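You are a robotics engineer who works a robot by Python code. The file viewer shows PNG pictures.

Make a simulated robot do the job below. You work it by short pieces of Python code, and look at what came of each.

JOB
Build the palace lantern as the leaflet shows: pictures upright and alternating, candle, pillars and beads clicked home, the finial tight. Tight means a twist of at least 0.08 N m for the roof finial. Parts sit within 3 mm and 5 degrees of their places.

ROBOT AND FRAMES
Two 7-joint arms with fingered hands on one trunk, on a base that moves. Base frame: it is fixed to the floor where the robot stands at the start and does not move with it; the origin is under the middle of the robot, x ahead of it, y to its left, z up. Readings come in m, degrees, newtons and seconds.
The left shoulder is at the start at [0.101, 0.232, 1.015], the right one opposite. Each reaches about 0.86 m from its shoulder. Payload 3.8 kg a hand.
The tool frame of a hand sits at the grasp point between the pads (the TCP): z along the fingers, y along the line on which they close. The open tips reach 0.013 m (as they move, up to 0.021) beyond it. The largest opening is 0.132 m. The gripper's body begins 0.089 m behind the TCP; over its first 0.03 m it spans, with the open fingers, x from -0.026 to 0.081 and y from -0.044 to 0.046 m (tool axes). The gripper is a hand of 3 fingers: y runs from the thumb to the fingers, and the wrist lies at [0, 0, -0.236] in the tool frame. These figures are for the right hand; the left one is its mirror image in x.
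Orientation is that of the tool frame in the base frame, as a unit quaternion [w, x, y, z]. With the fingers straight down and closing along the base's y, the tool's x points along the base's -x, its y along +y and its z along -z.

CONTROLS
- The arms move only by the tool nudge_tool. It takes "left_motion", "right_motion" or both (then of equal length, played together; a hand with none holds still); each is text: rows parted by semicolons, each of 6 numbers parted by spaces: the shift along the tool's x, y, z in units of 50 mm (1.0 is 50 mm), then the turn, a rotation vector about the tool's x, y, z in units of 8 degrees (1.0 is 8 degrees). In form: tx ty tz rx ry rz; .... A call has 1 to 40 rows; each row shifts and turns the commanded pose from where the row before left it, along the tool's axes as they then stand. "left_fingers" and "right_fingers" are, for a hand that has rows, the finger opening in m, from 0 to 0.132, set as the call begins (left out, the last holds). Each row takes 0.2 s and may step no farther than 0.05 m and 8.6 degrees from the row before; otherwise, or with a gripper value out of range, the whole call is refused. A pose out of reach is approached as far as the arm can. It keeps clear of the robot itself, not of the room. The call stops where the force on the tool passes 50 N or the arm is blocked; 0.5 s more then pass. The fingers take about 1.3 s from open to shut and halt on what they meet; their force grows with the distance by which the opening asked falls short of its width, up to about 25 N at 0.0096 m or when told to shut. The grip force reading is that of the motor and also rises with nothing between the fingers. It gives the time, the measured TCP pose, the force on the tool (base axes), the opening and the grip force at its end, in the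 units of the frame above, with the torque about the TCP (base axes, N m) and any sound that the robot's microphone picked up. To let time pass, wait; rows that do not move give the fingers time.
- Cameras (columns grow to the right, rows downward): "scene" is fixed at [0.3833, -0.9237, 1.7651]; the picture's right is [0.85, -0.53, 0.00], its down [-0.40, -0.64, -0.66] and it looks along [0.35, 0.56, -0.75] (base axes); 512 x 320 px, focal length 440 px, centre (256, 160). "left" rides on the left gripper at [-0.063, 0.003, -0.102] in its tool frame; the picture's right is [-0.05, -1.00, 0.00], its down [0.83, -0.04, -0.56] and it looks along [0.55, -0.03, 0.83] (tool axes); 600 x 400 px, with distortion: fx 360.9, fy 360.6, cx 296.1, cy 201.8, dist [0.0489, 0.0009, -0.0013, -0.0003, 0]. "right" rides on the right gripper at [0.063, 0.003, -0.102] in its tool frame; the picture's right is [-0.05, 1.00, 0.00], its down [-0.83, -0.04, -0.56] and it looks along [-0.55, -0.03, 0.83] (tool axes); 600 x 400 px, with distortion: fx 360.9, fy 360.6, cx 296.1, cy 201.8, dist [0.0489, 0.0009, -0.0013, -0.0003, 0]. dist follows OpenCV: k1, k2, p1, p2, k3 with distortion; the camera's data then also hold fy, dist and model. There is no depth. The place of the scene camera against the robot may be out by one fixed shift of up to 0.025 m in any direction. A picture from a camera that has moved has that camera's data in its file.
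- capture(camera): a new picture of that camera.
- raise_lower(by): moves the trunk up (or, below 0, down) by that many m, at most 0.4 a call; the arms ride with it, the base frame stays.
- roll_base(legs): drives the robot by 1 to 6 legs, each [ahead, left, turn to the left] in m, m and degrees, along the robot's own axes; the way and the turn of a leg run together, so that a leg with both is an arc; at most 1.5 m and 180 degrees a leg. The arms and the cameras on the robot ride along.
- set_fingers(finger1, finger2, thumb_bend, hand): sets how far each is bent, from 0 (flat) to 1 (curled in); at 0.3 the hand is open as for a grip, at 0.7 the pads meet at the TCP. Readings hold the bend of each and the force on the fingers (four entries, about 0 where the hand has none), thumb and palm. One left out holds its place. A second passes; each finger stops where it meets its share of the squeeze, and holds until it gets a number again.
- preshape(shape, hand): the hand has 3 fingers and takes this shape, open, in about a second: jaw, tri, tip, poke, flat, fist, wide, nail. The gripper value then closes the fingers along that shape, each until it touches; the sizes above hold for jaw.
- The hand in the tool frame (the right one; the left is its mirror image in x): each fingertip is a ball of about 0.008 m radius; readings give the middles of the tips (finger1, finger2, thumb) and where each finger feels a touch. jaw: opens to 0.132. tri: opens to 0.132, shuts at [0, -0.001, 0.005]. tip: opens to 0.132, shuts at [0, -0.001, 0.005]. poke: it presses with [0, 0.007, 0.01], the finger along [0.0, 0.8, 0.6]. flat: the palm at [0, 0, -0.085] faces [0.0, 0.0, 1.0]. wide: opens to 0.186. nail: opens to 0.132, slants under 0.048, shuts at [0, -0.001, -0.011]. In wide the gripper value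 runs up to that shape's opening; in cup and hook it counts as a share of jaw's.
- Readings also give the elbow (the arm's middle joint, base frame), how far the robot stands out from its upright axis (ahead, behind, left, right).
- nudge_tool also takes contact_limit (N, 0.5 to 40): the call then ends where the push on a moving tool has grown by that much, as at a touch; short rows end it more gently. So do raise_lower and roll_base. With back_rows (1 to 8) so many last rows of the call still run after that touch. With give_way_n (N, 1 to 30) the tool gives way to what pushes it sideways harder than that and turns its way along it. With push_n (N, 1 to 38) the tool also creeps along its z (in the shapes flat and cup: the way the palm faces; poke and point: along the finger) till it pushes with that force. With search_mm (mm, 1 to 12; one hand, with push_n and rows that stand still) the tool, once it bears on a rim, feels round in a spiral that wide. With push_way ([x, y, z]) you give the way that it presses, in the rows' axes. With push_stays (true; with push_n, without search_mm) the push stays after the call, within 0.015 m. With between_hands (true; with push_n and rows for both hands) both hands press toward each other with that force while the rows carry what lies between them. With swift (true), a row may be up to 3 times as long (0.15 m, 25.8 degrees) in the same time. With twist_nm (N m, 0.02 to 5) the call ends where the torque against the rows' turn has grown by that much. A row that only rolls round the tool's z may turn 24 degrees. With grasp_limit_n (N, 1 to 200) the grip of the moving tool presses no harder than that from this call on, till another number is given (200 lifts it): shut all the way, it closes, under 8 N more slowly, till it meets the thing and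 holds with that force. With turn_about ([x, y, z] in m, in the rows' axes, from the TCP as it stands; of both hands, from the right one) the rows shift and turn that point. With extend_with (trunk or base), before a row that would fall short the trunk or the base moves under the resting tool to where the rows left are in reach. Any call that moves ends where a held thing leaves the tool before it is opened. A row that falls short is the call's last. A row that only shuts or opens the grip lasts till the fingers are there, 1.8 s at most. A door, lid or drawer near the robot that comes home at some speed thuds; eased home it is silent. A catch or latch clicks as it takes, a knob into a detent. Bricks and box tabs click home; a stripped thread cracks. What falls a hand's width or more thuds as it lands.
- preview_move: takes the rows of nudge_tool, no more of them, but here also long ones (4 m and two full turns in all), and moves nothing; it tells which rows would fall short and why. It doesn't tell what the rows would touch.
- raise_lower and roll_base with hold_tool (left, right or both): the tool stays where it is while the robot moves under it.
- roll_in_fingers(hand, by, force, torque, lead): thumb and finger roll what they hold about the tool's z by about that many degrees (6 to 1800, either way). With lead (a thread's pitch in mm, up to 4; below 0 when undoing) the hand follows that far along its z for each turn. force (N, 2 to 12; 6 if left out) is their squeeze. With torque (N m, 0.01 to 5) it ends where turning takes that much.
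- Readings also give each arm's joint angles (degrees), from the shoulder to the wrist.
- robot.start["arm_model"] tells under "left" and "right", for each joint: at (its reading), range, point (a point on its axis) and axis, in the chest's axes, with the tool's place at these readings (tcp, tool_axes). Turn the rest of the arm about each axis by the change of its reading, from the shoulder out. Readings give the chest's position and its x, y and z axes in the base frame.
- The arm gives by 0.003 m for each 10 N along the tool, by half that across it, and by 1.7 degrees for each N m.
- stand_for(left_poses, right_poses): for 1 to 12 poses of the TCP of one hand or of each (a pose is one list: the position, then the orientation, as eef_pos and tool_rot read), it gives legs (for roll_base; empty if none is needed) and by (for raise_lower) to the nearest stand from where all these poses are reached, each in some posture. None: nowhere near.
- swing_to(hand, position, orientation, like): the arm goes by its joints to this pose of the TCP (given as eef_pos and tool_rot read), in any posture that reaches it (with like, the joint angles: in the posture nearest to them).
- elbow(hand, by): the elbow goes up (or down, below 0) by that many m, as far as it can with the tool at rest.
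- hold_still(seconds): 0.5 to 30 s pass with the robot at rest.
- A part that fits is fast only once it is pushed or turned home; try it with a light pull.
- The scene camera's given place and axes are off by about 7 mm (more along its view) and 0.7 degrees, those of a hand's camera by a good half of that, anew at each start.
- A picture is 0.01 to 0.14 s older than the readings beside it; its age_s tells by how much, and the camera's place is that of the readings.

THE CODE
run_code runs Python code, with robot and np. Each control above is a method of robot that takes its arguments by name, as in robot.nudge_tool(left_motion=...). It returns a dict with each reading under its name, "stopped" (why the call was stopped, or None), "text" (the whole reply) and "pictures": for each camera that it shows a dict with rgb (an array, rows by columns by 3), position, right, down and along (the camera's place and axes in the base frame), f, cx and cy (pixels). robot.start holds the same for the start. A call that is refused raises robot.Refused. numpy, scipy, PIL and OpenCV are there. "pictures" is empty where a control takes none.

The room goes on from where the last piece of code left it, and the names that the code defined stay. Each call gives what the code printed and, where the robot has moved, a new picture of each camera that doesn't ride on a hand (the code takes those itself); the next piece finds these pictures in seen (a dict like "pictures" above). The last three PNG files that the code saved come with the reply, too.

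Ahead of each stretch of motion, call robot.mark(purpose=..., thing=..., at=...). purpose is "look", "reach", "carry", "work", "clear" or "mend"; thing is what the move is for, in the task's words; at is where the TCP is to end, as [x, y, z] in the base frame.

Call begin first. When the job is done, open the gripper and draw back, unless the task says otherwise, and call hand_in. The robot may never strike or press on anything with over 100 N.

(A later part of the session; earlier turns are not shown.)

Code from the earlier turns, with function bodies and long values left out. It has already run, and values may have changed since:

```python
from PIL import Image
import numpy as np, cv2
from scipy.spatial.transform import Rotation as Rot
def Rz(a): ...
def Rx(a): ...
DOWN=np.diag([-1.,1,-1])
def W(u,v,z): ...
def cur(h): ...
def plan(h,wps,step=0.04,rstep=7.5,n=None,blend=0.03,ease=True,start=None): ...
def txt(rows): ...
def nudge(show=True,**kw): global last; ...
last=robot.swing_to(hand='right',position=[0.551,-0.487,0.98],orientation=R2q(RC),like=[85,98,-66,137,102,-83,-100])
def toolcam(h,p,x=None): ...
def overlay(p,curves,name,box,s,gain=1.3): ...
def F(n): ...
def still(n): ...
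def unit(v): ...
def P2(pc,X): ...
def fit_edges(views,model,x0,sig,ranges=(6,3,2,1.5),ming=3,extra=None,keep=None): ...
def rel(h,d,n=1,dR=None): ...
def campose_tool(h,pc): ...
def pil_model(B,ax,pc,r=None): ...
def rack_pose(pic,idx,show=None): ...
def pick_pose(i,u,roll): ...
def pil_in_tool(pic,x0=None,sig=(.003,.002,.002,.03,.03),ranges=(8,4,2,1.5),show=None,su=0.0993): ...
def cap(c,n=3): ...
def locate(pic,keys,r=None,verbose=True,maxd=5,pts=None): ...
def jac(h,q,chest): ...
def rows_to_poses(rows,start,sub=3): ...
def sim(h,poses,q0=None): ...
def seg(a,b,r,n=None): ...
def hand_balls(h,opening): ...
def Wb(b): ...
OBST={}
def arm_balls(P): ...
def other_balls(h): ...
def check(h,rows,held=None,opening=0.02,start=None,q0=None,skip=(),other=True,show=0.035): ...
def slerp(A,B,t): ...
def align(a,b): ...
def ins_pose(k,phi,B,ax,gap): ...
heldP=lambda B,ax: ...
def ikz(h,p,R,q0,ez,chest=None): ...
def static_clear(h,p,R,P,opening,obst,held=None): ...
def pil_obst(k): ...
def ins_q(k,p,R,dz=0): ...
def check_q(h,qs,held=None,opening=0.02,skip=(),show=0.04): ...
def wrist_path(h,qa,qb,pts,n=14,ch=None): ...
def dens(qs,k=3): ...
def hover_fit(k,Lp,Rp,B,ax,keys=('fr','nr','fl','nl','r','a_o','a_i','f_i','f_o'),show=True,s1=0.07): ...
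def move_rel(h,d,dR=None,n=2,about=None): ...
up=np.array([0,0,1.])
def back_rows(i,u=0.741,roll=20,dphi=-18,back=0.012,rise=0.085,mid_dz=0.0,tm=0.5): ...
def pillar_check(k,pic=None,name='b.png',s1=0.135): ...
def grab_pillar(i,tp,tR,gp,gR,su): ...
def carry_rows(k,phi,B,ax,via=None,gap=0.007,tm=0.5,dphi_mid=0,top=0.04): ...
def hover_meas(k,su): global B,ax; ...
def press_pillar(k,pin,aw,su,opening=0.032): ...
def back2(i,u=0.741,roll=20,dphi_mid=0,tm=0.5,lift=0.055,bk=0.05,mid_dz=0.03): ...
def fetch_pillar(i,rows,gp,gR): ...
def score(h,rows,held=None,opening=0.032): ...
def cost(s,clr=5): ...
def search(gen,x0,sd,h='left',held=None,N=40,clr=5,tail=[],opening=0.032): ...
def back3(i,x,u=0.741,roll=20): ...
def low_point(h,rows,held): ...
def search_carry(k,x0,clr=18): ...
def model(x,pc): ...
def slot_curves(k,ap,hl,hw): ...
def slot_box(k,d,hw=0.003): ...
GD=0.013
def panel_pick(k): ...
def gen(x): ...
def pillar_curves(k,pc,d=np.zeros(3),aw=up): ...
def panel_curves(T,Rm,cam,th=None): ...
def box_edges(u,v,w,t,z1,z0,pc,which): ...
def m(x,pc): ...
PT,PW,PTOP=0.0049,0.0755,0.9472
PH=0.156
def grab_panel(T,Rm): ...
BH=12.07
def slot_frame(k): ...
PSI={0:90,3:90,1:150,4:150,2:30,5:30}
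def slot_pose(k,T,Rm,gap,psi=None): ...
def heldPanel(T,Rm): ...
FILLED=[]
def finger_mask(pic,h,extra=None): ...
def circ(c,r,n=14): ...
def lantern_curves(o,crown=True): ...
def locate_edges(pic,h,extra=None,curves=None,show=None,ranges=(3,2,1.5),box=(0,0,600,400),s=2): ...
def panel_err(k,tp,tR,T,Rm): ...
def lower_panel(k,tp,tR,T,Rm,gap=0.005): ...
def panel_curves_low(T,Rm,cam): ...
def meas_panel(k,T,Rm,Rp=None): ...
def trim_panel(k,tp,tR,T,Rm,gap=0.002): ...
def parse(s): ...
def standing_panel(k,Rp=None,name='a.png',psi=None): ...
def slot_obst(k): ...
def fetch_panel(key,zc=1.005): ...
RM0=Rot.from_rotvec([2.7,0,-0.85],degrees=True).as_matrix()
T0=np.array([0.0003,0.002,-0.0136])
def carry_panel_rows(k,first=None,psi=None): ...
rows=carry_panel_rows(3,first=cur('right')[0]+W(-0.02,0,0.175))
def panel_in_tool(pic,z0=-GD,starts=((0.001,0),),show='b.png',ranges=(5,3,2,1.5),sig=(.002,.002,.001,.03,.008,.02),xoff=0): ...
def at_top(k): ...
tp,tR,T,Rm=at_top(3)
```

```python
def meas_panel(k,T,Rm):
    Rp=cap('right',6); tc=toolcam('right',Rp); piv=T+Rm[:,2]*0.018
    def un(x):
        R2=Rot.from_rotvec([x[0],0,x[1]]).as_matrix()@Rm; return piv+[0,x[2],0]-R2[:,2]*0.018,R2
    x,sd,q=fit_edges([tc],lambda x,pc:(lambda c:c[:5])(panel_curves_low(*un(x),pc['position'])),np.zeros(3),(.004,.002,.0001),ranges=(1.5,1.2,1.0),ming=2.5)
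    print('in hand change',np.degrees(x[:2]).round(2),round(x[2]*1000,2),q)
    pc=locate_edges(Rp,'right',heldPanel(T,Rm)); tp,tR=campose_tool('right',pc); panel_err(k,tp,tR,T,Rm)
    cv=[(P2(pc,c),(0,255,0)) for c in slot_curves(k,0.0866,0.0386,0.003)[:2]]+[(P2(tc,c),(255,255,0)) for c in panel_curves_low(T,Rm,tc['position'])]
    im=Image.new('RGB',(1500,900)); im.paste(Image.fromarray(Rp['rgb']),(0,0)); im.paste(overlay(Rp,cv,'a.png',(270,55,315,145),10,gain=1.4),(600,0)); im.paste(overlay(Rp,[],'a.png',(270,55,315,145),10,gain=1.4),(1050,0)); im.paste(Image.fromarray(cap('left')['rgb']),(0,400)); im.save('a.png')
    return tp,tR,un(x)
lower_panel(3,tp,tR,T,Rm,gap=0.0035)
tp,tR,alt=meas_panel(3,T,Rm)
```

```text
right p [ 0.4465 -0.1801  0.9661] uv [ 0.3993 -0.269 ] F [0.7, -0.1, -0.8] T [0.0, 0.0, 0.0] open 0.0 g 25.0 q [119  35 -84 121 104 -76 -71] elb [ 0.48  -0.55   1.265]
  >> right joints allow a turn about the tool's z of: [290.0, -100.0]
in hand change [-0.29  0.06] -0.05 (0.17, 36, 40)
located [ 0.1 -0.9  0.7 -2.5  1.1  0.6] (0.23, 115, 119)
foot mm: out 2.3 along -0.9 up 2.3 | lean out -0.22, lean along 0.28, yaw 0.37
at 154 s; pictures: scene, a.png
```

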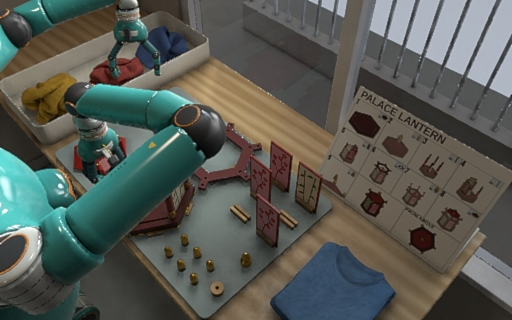

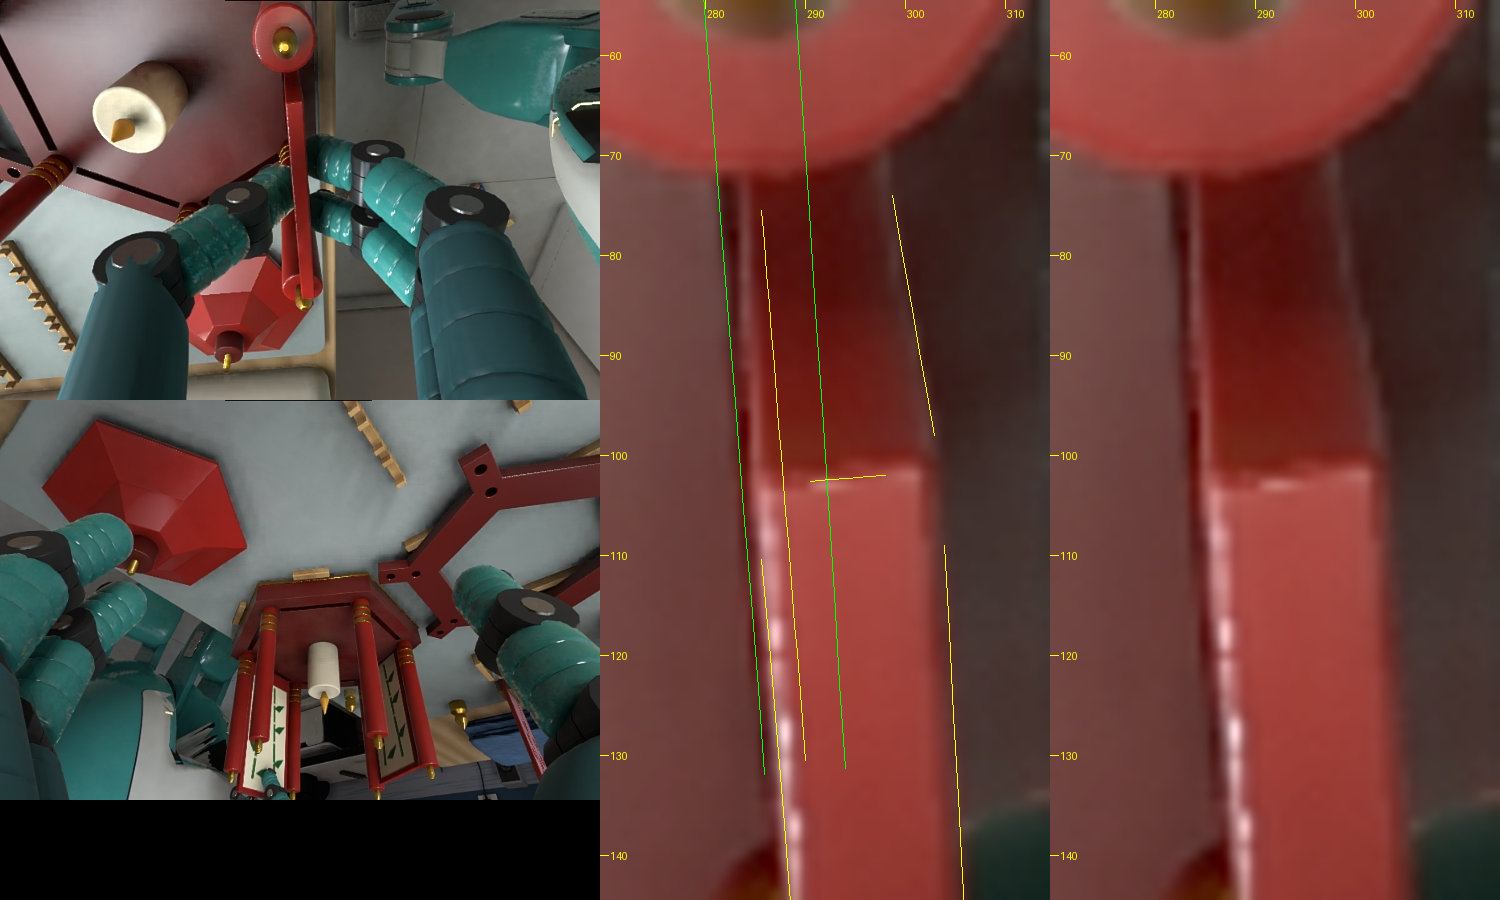

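```python
def insert_panel(k,tp,tR,T,Rm,g=0.8):
    c,n=slot_frame(k); f=tp+tR@(T+Rm[:,2]*PH); d=c-f; gap=-d[2]; d[2]=0
    z0=cur('right')[0][2]
    r=nudge(right_motion=txt(rel('right',d*g,1)+rel('right',[0,0,-gap-0.020],6)),contact_limit=2.5)
    depth=-(cur('right')[0][2]-z0)-gap; print('depth mm',round(depth*1000,1))
    return depth
depth=insert_panel(3,tp,tR,T,Rm)
tp,tR,alt=meas_panel(3,T,Rm)
```

```text
STOPPED stopped in row 7 (right hand): the force on the tool changed by as much as was asked; the commanded pose now lies on the row's line, as far along as the tool got
right p [ 0.4498 -0.1808  0.9465] uv [ 0.4024 -0.2704] F [0.6, 0.4, 0.3] T [-0.07, 0.02, 0.0] open 0.0007 g 24.9 q [118  34 -86 121 102 -74 -71] elb [ 0.479 -0.552  1.256]
  >> right joints allow a turn about the tool's z of: [290.0, -100.0] | stopped in row 7 (right hand): the force on the tool changed by as much as was asked; the commanded pose now lies on the row's line, as far along as the tool got
depth mm 17.3
in hand change [-0.67  0.02] 0.04 (0.13, 32, 38)
located [ 0.7 -0.5  0.9 -2.3 -1.6  0.9] (0.16, 93, 96)
foot mm: out -0.6 along -0.2 up -17.3 | lean out -0.18, lean along 0.28, yaw 0.25
at 156 s; pictures: scene, a.png
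```

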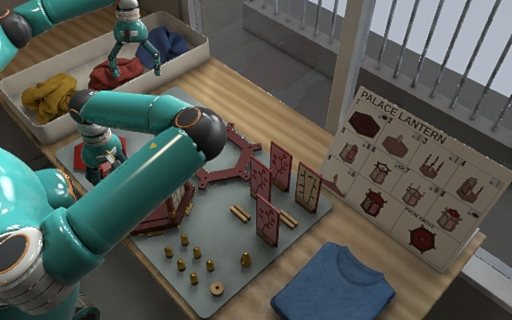

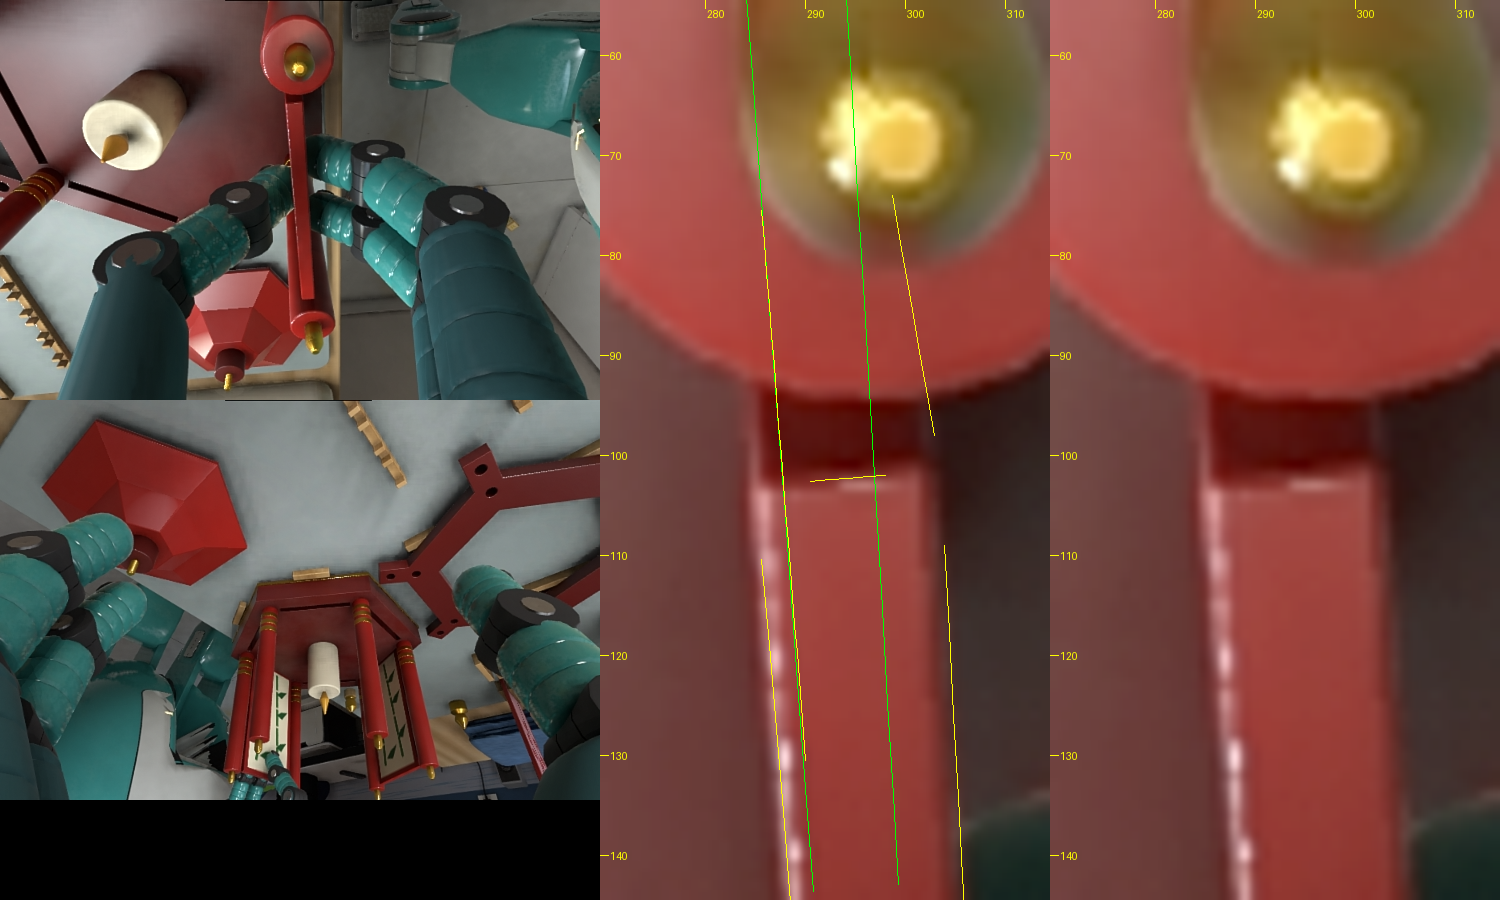

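```python
def release_panel(k,name):
    robot.mark(purpose='clear',thing=name,at=cur('right')[0].tolist())
    nudge(right_motion=still(1),right_fingers=0.028,show=False); FILLED.append(k); OBST['S%d'%k]=slot_obst(k)
    return standing_panel(k)
def fetch_panel(key,zc=1.005):
    p,R=cur('right'); gp,gR=panel_pick(key); gp=gp-gR[:,1]*0.001+W(-0.0015,0,0)
    a=np.array([p[0],p[1],zc-0.008]); b=np.array([gp[0],gp[1],0.978]); d=unit(np.r_[(b-a)[:2],0])
    way=[(a,R),(a+d*0.05+up*0.012,slerp(R,gR,0.15)),(b-d*0.04+up*0.015,slerp(R,gR,0.92)),(b,gR),(gp,gR)]
    rows=plan('right',way,blend=0.015); check('right',rows,opening=0.028,show=0.02)
    pv=robot.preview_move(right_motion=txt(rows))['text'].split('\n')[0]; assert pv.startswith('every'),pv
    assert score('right',rows,opening=0.028)['clr']>=5
    robot.mark(purpose='reach',thing=('bamboo' if key in('00','11','21') else 'plum blossom')+' picture',at=gp.tolist())
    r=nudge(right_motion=txt(rows)); assert not r['stopped']
    T,Rm=panel_in_tool(cap('right'),starts=[(y,0) for y in (-0.004,-0.002,0,0.002,0.004,0.006)],show=None)
    assert abs(T[1])<0.007 and abs(T[0])<0.005
    dy=(T[1]-0.001)*0.8
    if abs(dy)>0.0012: nudge(right_motion='0 %.4f 0 0 0 0'%(dy/0.05),show=False)
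    nudge(right_motion=still(1),right_fingers=0.0)
    print(last['right_finger forces']); del OBST['panel'+key]
    return panel_in_tool(cap('right'),starts=[(0.001,a) for a in (-1.5,0,1.5)],xoff=T[0])
x=release_panel(3,'bamboo picture'); assert abs(x[0])<0.02
T,Rm=fetch_panel('21')
rows=carry_panel_rows(1,first=cur('right')[0]+W(-0.085,0,0.165))
```

```text
located [ 0.7 -0.5  0.8 -2.2 -1.3  0.8] (0.22, 103, 110)
panel 3 lean out deg -1.68 along -0.4 dz 0.1 yaw 0.02 (0.45, 46, 58)
Traceback (most recent call last):
  File "code98", line 22, in <module>
    x=release_panel(3,'bamboo picture'); assert abs(x[0])<0.02
                                                ^^^^^^^^^^^^^^
AssertionError
at 157 s; pictures: scene, a.png
```

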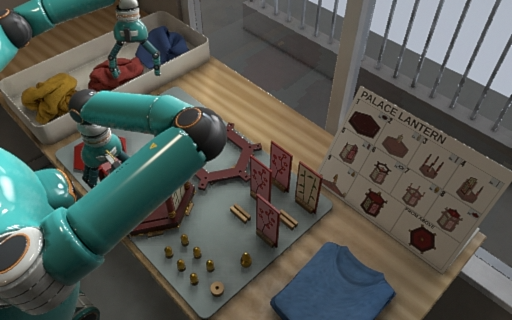

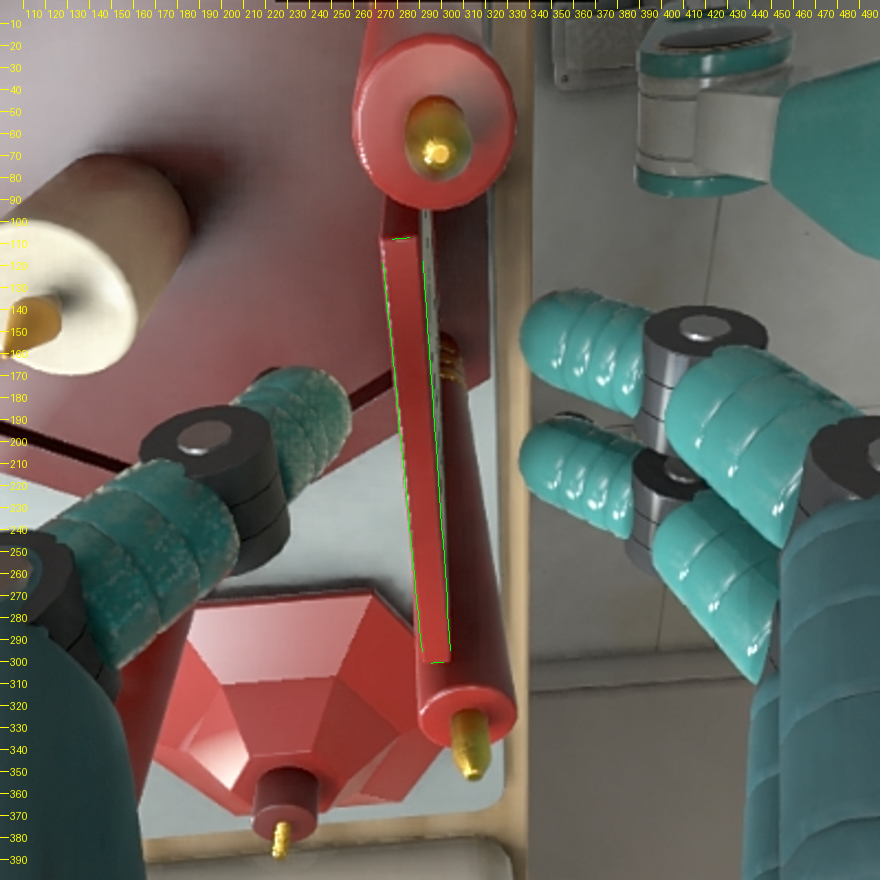

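```python
def straighten(k,name):
    robot.mark(purpose='mend',thing=name,at=cur('right')[0].tolist())
    nudge(right_motion=still(1),right_fingers=0.0068,show=False); print(last['right_finger forces'],last['right_fingertips'])
    standing_panel(k,name='b.png')
    nudge(right_motion=still(1),right_fingers=0.028,show=False)
    return standing_panel(k)
x=straighten(3,'bamboo picture')
```

```text
[1.3, 0.9, 0.1, 0.1, 2.1, 0.0] [[0.0121, 0.009, 0.0037], [-0.0114, 0.0098, 0.0037], [0.0014, -0.0098, 0.0027]]
located [ 0.7 -0.5  0.9 -2.2 -1.7  0.9] (0.17, 98, 101)
panel 3 lean out deg -0.67 along -0.4 dz 0.1 yaw 0.32 (0.14, 55, 58)
located [ 0.8 -0.5  0.9 -2.7 -1.7  1. ] (0.19, 107, 108)
panel 3 lean out deg 0.02 along -0.3 dz 0.2 yaw 0.63 (0.22, 54, 58)
at 160 s; pictures: scene, b.png, a.png
```

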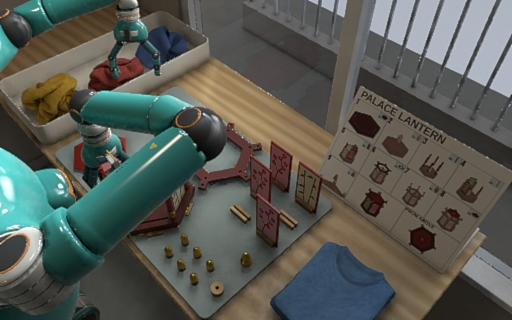

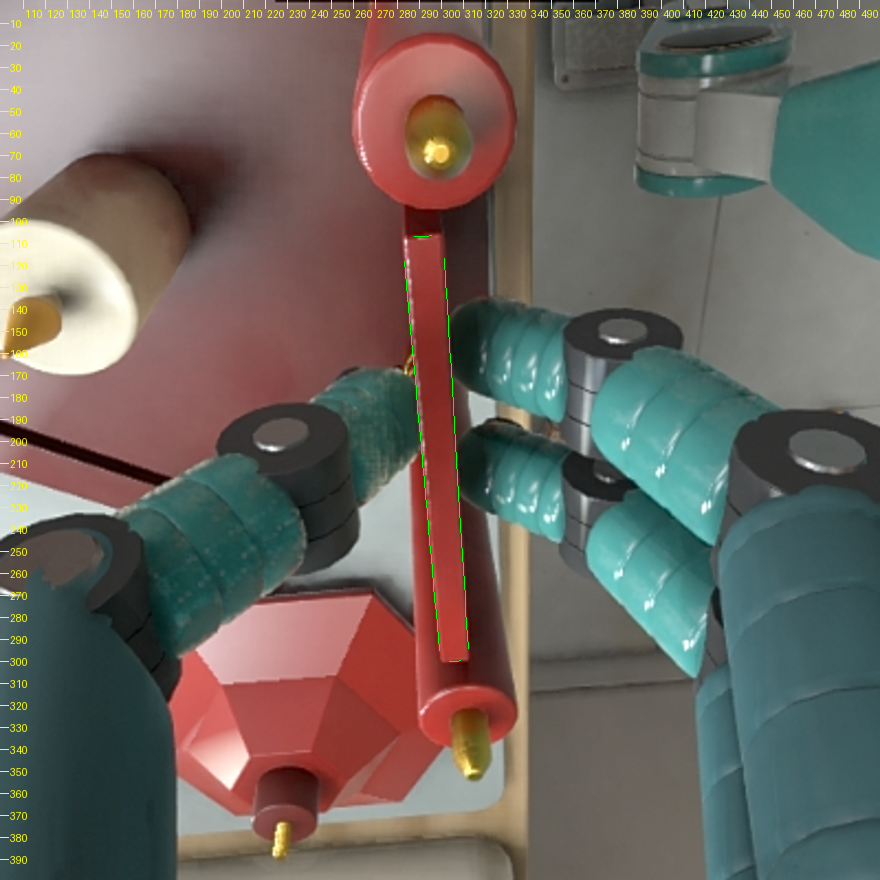

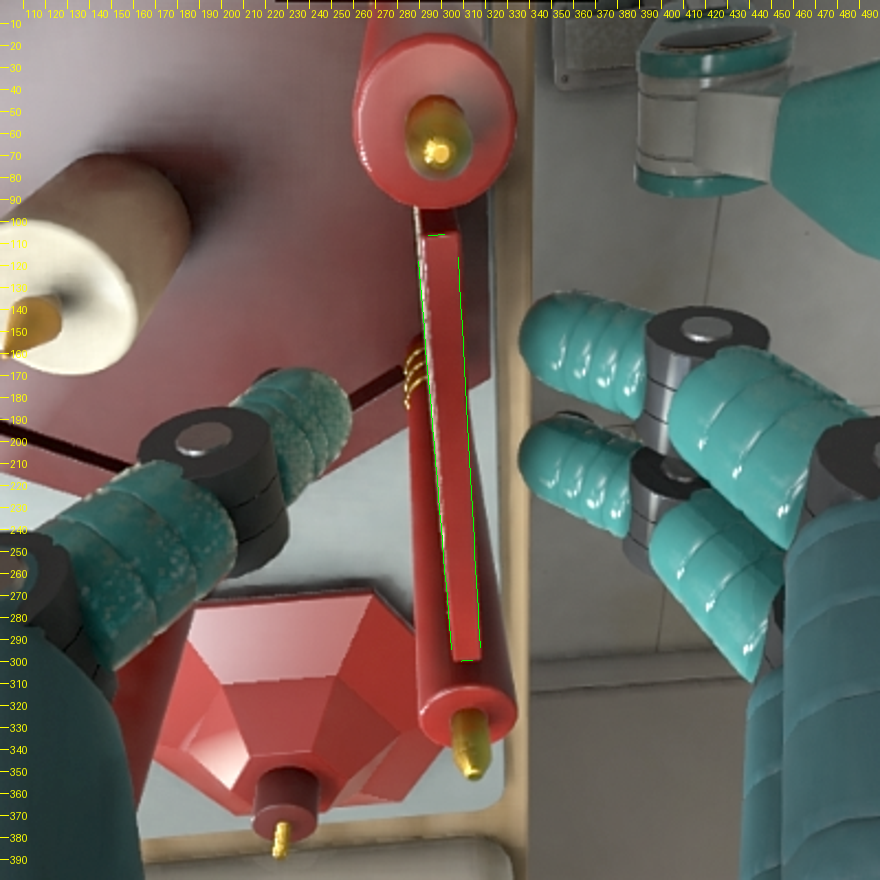

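```python
def slot_pose(k,T,Rm,gap,psi=None):
    c,n=slot_frame(k); Rw=Rz(BH+(PSI[k] if psi is None else psi))@DOWN@Rx(0.35); R=Rw@Rm.T
    return c+up*gap-R@(T+Rm[:,2]*PH),R
T,Rm=fetch_panel('21')
rows=carry_panel_rows(1,first=cur('right')[0]+W(-0.085,0,0.165))
```

```text
16 rows; clear mm: {'hand-panel21': (10, 15), 'hand-Pr': (16, 6), 'hand-S3': (9, 1)} | q [ 102.   40.  -83.   30.  100.  -88. -169.] elb [ 0.484 -0.603  1.178] ikerr 0.0
right p [ 0.8841 -0.4002  0.9352] uv [ 0.7816 -0.5753] F [0.2, 0.6, -0.1] T [-0.02, -0.02, 0.02] open 0.029 g 0.2 q [ 102   39  -84   29  100  -88 -169] elb [ 0.483 -0.6    1.178]
  >> right joints allow a turn about the tool's z of: [340.0, 0.0]
panel top mm [ -1.5   0.3 -13.2] rot deg [ 0.41 -0.16 -0.27] (0.19, 83, 83) foot [ -1.9  -0.8 142.8]
right p [ 0.8842 -0.3998  0.9357] uv [ 0.7818 -0.5749] F [-0.3, -0.8, 0.5] T [0.01, 0.03, 0.01] open 0.0026 g 25.3 q [ 102   40  -84   29  100  -88 -169] elb [ 0.483 -0.6    1.178]
  >> right joints allow a turn about the tool's z of: [340.0, 0.0]
[3.3, 5.0, 0.1, 0.0, 8.2, 0.0]
panel top mm [ -0.7   3.  -13.9] rot deg [-0.55 -0.46  0.52] (0.47, 60, 75) foot [ -1.9   4.5 142.1]
17 rows; clear mm: {'held-Pfr': (18, 12), 'held-Pfl': (17, 17), 'held-Pl': (18, 17), 'held-table': (7, 1)} | q [ 132.   23.  -77.   71.  117.  -99. -161.] elb [ 0.45  -0.468  1.322] ikerr 0.0
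every row is in reach
at 166 s; pictures: scene, b.png
```

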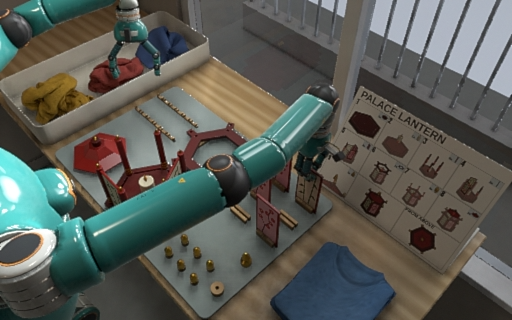

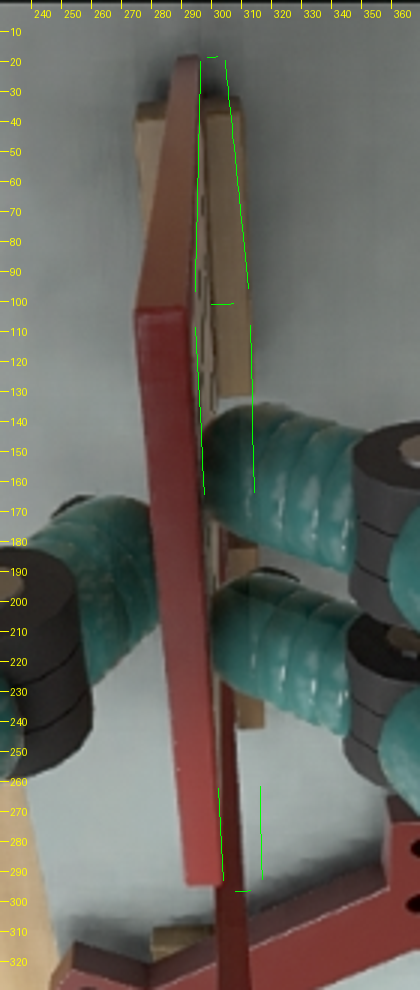

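```python
T=np.array([-0.0015,0.002,-0.0135])
robot.mark(purpose='carry',thing='bamboo picture',at=slot_pose(1,T0,RM0,-0.017)[0].tolist())
nudge(right_motion=still(1)+'; '+txt(rows)); print(last['right_finger forces'])
tp,tR,T,Rm=at_top(1)
```

```text
right p [ 0.5574 -0.078   1.1311] uv [ 0.529  -0.1922] F [1.4, 0.3, -0.8] T [0.02, -0.01, 0.0] open 0.001 g 24.4 q [ 129   22  -73   72  113 -101 -159] elb [ 0.454 -0.465  1.313]
  >> right joints allow a turn about the tool's z of: [350.0, -10.0]
[10.2, 13.7, 0.1, 0.0, 23.9, 0.1]
panel top mm [ -1.3  -0.7 -13. ] rot deg [3.44 0.53 2.24] (0.22, 82, 83) foot [  0.3 -10.  142.7]
located [-0.1  0.3  0.6 -0.6 -0.   0.1] (0.16, 82, 83)
foot mm: out 5.0 along 1.1 up 165.9 | lean out -1.13, lean along 0.99, yaw -2.65
at 170 s; pictures: scene, b.png, a.png
```

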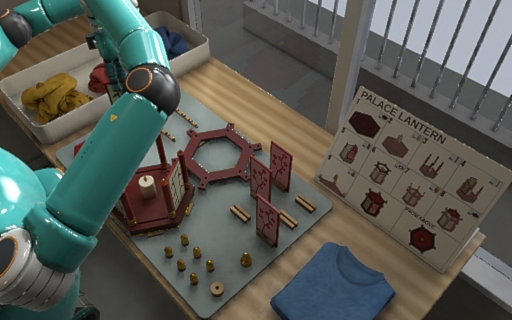

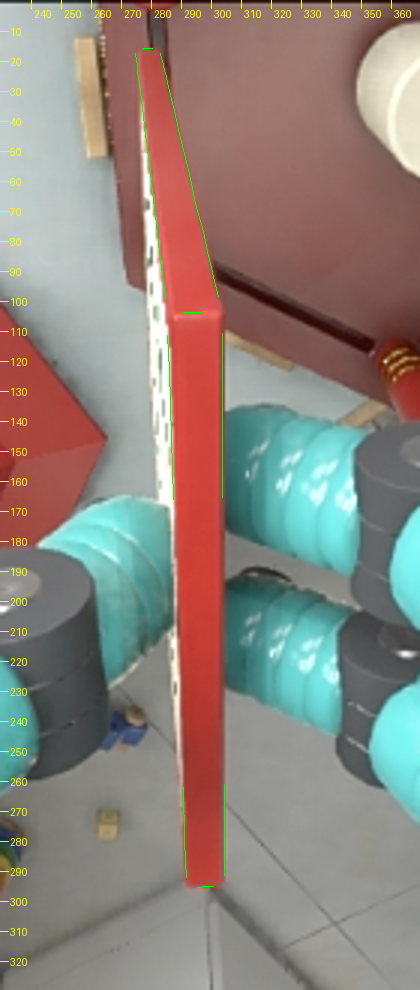

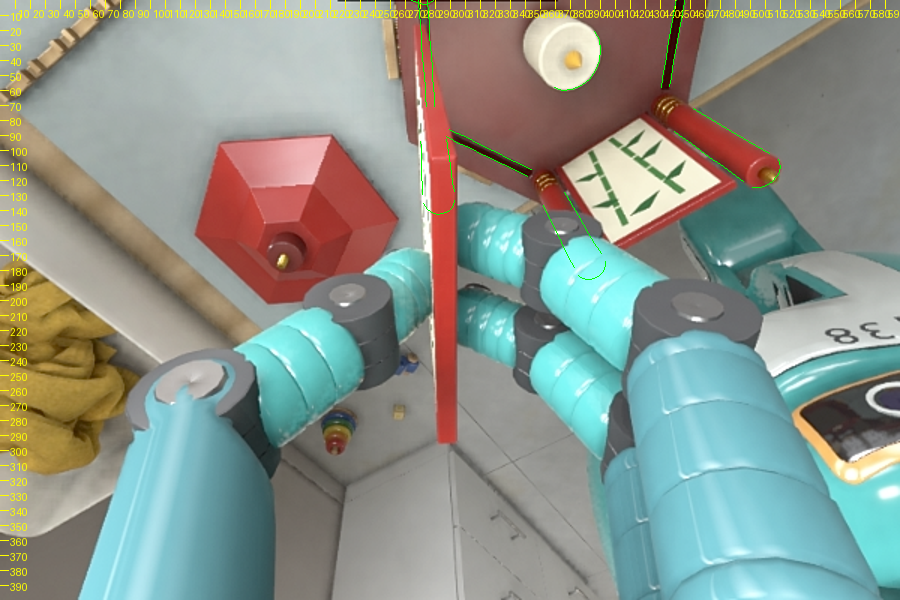

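```python
def slot_pose(k,T,Rm,gap,psi=None):
    yc=(T+Rm[:,2]*0.018)[1]; bias=np.degrees(np.clip(yc+0.0005,-0.0015,0.0015)*0.7/0.138)
    c,n=slot_frame(k); Rw=Rz(BH+(PSI[k] if psi is None else psi))@DOWN@Rx(bias); R=Rw@Rm.T
    return c+up*gap-R@(T+Rm[:,2]*PH),R
lower_panel(1,tp,tR,T,Rm,gap=0.004)
tp,tR,alt=meas_panel(1,T,Rm)
```

```text
right p [ 0.5595 -0.0808  0.9681] uv [ 0.5305 -0.1954] F [0.7, -1.2, 0.0] T [-0.01, 0.0, -0.02] open 0.001 g 25.0 q [ 116   21  -81   82  104  -87 -158] elb [ 0.485 -0.476  1.228]
  >> right joints allow a turn about the tool's z of: [360.0, -10.0]
in hand change [-0.07  0.23] 0.07 (0.24, 40, 40)
located [-0.3  0.2  1.  -0.4  0.5  2.4] (0.17, 71, 76)
foot mm: out -1.5 along 1.3 up 3.5 | lean out 0.33, lean along -0.39, yaw -0.18
at 172 s; pictures: scene, a.png
```

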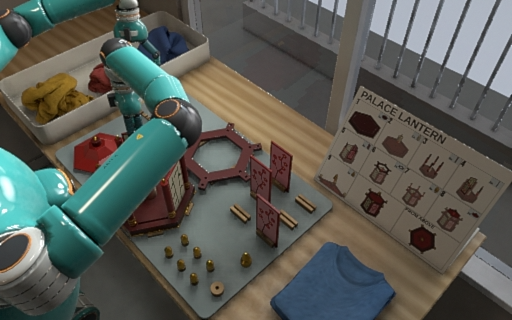

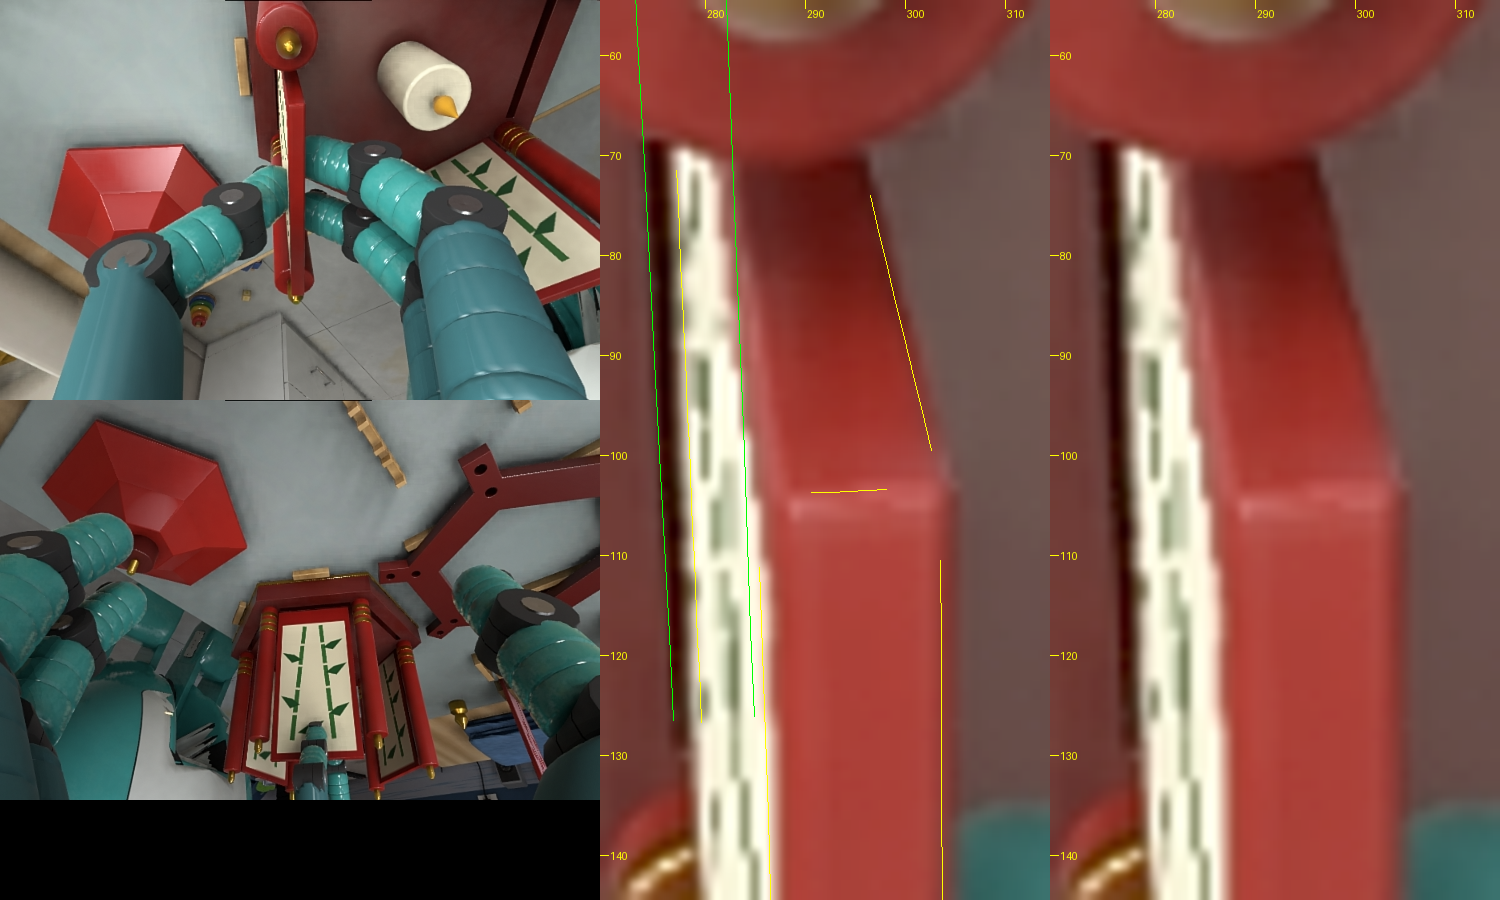

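```python
depth=insert_panel(1,tp,tR,T,Rm,g=0.65)
tp,tR,alt=meas_panel(1,T,Rm)
if depth>0.015: x=release_panel(1,'bamboo picture')
```

```text
STOPPED stopped in row 7 (right hand): the force on the tool changed by as much as was asked; the commanded pose now lies on the row's line, as far along as the tool got
right p [ 0.5604 -0.0795  0.9485] uv [ 0.5316 -0.1943] F [-0.2, 0.6, 1.1] T [0.01, 0.03, 0.0] open 0.001 g 24.7 q [ 115   20  -83   81  103  -85 -158] elb [ 0.486 -0.475  1.217]
  >> right joints allow a turn about the tool's z of: [360.0, -10.0] | stopped in row 7 (right hand): the force on the tool changed by as much as was asked; the commanded pose now lies on the row's line, as far along as the tool got
depth mm 16.1
in hand change [-0.41  0.24] 0.03 (0.16, 36, 38)
located [-0.3 -0.5  1.5 -1.2  0.2  0.1] (0.16, 79, 80)
foot mm: out 0.5 along -0.2 up -17.2 | lean out 0.39, lean along -0.38, yaw -0.09
located [-0.1 -0.5  1.4 -1.3 -0.3  0.3] (0.08, 97, 99)
panel 1 lean out deg -0.03 along 1.3 dz 0.3 yaw -0.21 (0.27, 55, 58)
at 175 s; pictures: scene, a.png
```

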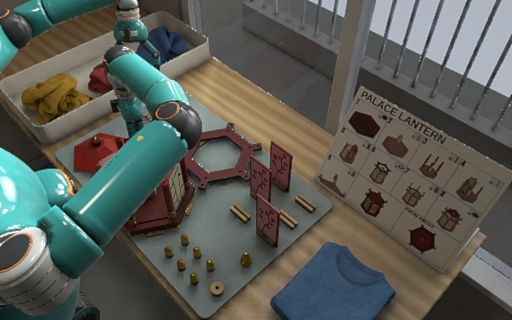

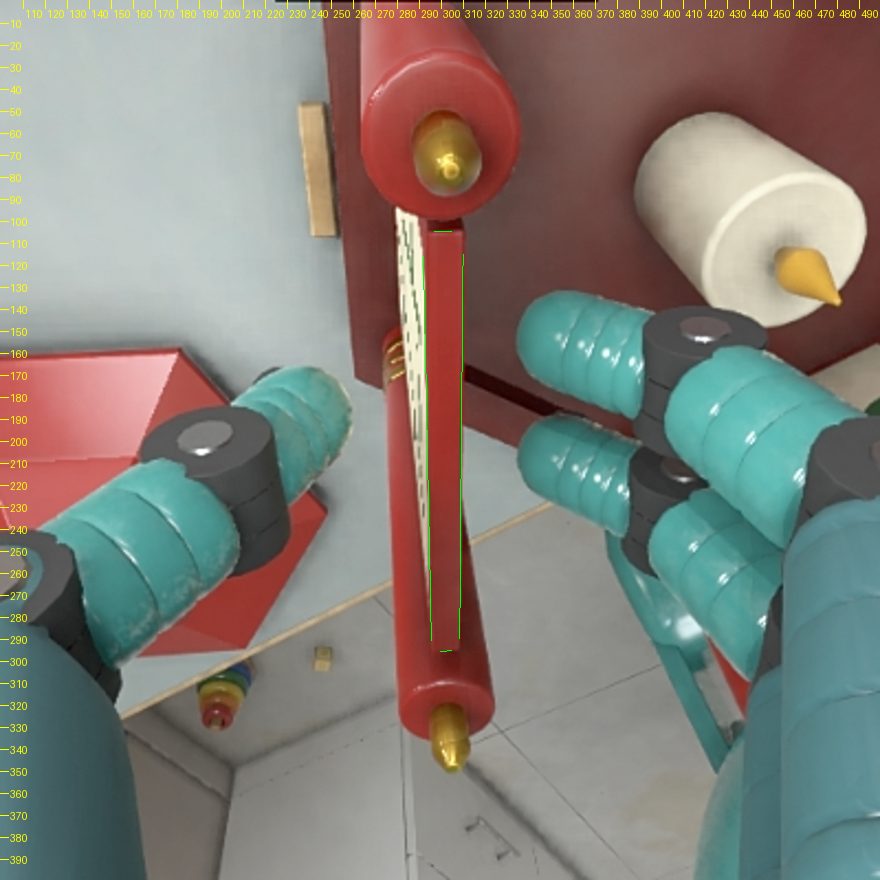

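```python
import inspect
print(FILLED, PSI)
print(cur('right'), cur('left'))
print(list(OBST.keys()))
```

```text
[5, 3, 1] {0: 90, 3: 90, 1: 150, 4: 150, 2: 30, 5: 30}
(array([ 0.5604, -0.0795,  0.9482]), array([[ 0.9617, -0.2725, -0.0301],
       [-0.2739, -0.9601, -0.0564],
       [-0.0135,  0.0624, -0.998 ]])) (array([0.6465, 0.128 , 1.0001]), array([[-0.4805, -0.8654, -0.1419],
       [-0.8322,  0.501 , -0.2373],
       [ 0.2765,  0.0041, -0.961 ]]))
['candle', 'roof', 'box', 'panel01', 'panel10', 'panel20', 'Pr', 'Pfr', 'Pnr', 'Pfl', 'Pnl', 'Pl', 'S5', 'S3', 'S1']
at 175 s; pictures: none, as the robot has not moved
```

```python
T,Rm=fetch_panel('10')
print(T,Rot.from_matrix(Rm).as_rotvec(degrees=True))
rows=carry_panel_rows(0,first=cur('right')[0]+W(-0.02,0,0.17))
```

```text
13 rows; clear mm: {'hand-panel10': (10, 12), 'hand-Pfr': (15, 6), 'hand-Pfl': (17, 3), 'hand-S1': (10, 1)} | q [ 106.   50.  -89.   71.  103.  -81. -138.] elb [ 0.469 -0.648  1.212] ikerr 0.0
right p [ 0.7942 -0.3171  0.933 ] uv [ 0.7109 -0.4753] F [0.3, 0.3, 0.9] T [-0.01, -0.02, 0.03] open 0.0277 g 0.0 q [ 106   49  -88   70  102  -81 -139] elb [ 0.468 -0.648  1.21 ]
  >> right joints allow a turn about the tool's z of: [330.0, -30.0]
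panel top mm [ -0.9   4.1 -14.7] rot deg [ 0.18 -0.3  -0.09] (0.17, 74, 83) foot [ -1.8   3.6 141.3]
right p [ 0.7896 -0.3174  0.9327] uv [ 0.7064 -0.4746] F [0.5, -0.1, -0.1] T [0.0, 0.05, 0.0] open 0.0018 g 25.3 q [ 105   50  -88   70  102  -81 -138] elb [ 0.467 -0.649  1.209]
  >> right joints allow a turn about the tool's z of: [330.0, -30.0]
[10.7, 11.2, 0.0, 0.0, 21.7, 0.0]
panel top mm [ -2.1   0.2 -15. ] rot deg [-0.13  0.03  0.09] (0.14, 79, 83) foot [ -2.    0.6 141. ]
[-0.0021  0.0002 -0.015 ] [-0.1337  0.0327  0.0946]
12 rows; clear mm: {'held-Pfr': (16, 12), 'held-Pfl': (18, 12), 'held-table': (5, 1)} | q [ 130.   36.  -81.   76.  119.  -97. -109.] elb [ 0.457 -0.538  1.323] ikerr 0.0
every row is in reach
at 180 s; pictures: scene, b.png
```

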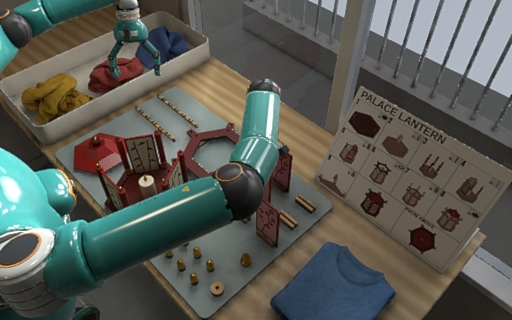

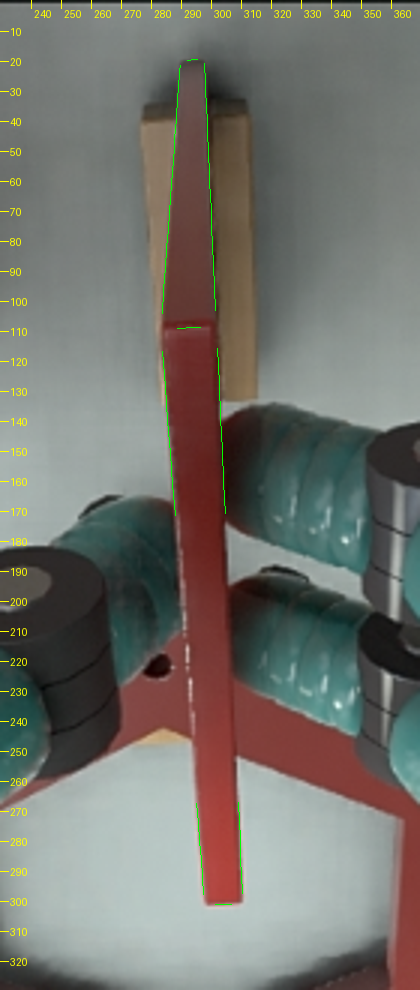

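```python
k=0
robot.mark(purpose='carry',thing='plum blossom picture',at=slot_pose(k,T0,RM0,-0.017)[0].tolist())
r=nudge(right_motion=still(1)+'; '+txt(rows))
tp,tR,T,Rm=at_top(k)
```

```text
right p [ 0.6165 -0.1439  1.1308] uv [ 0.5731 -0.2689] F [0.2, 0.0, 0.6] T [0.02, -0.01, -0.03] open 0.002 g 25.3 q [ 129   35  -79   76  118  -98 -108] elb [ 0.461 -0.539  1.32 ]
  >> right joints allow a turn about the tool's z of: [300.0, -70.0]
panel top mm [ -2.    1.1 -15.2] rot deg [ 2.67 -0.1   0.34] (0.21, 80, 83) foot [ -2.3  -6.1 140.6]
located [ 0.2  0.2  0.  -1.2 -1.1  0.8] (0.18, 152, 154)
foot mm: out 0.7 along 1.7 up 168.8 | lean out -0.46, lean along -0.21, yaw -1.43
at 183 s; pictures: scene, b.png, a.png
```

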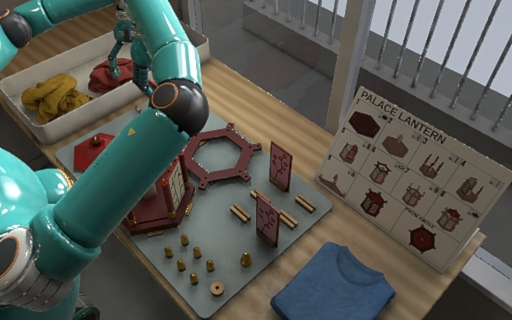

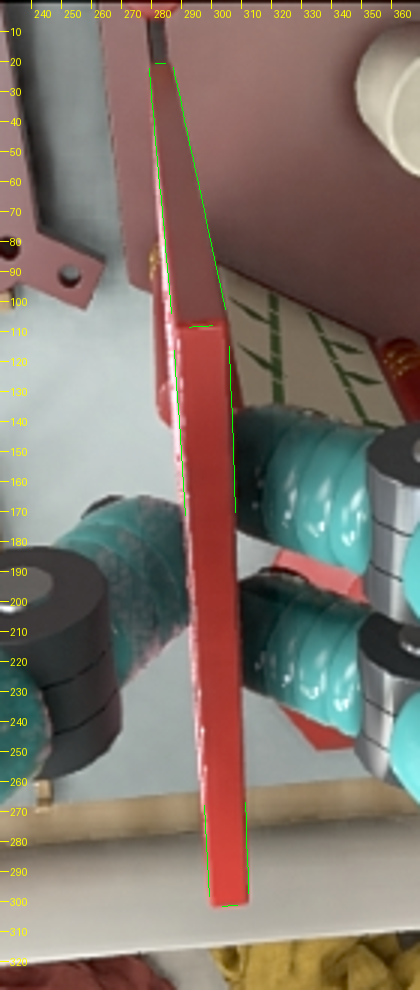

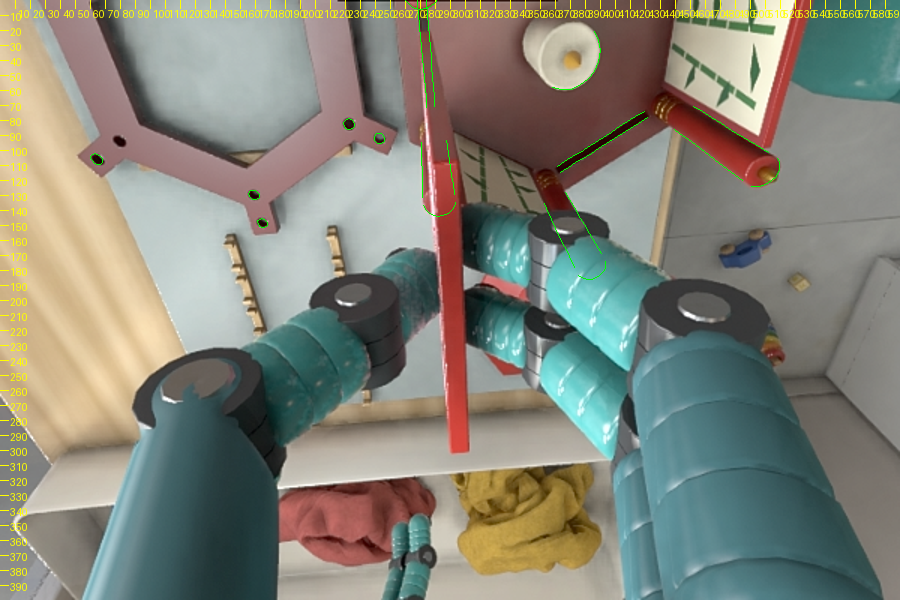

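```python
lower_panel(k,tp,tR,T,Rm,gap=0.004)
tp,tR,alt=meas_panel(k,T,Rm)
```

```text
right p [ 0.6172 -0.1476  0.9667] uv [ 0.573  -0.2727] F [0.5, -0.2, 0.5] T [0.02, 0.0, 0.0] open 0.002 g 24.9 q [ 117   34  -87   88  107  -81 -105] elb [ 0.486 -0.549  1.245]
  >> right joints allow a turn about the tool's z of: [310.0, -70.0]
in hand change [0.09 0.11] -0.1 (0.25, 38, 40)
located [-0.1 -0.3  1.5 -0.6  1.5  0.8] (0.24, 118, 127)
foot mm: out -0.6 along -1.4 up 3.6 | lean out -0.05, lean along 0.14, yaw 0.15
at 185 s; pictures: scene, a.png
```

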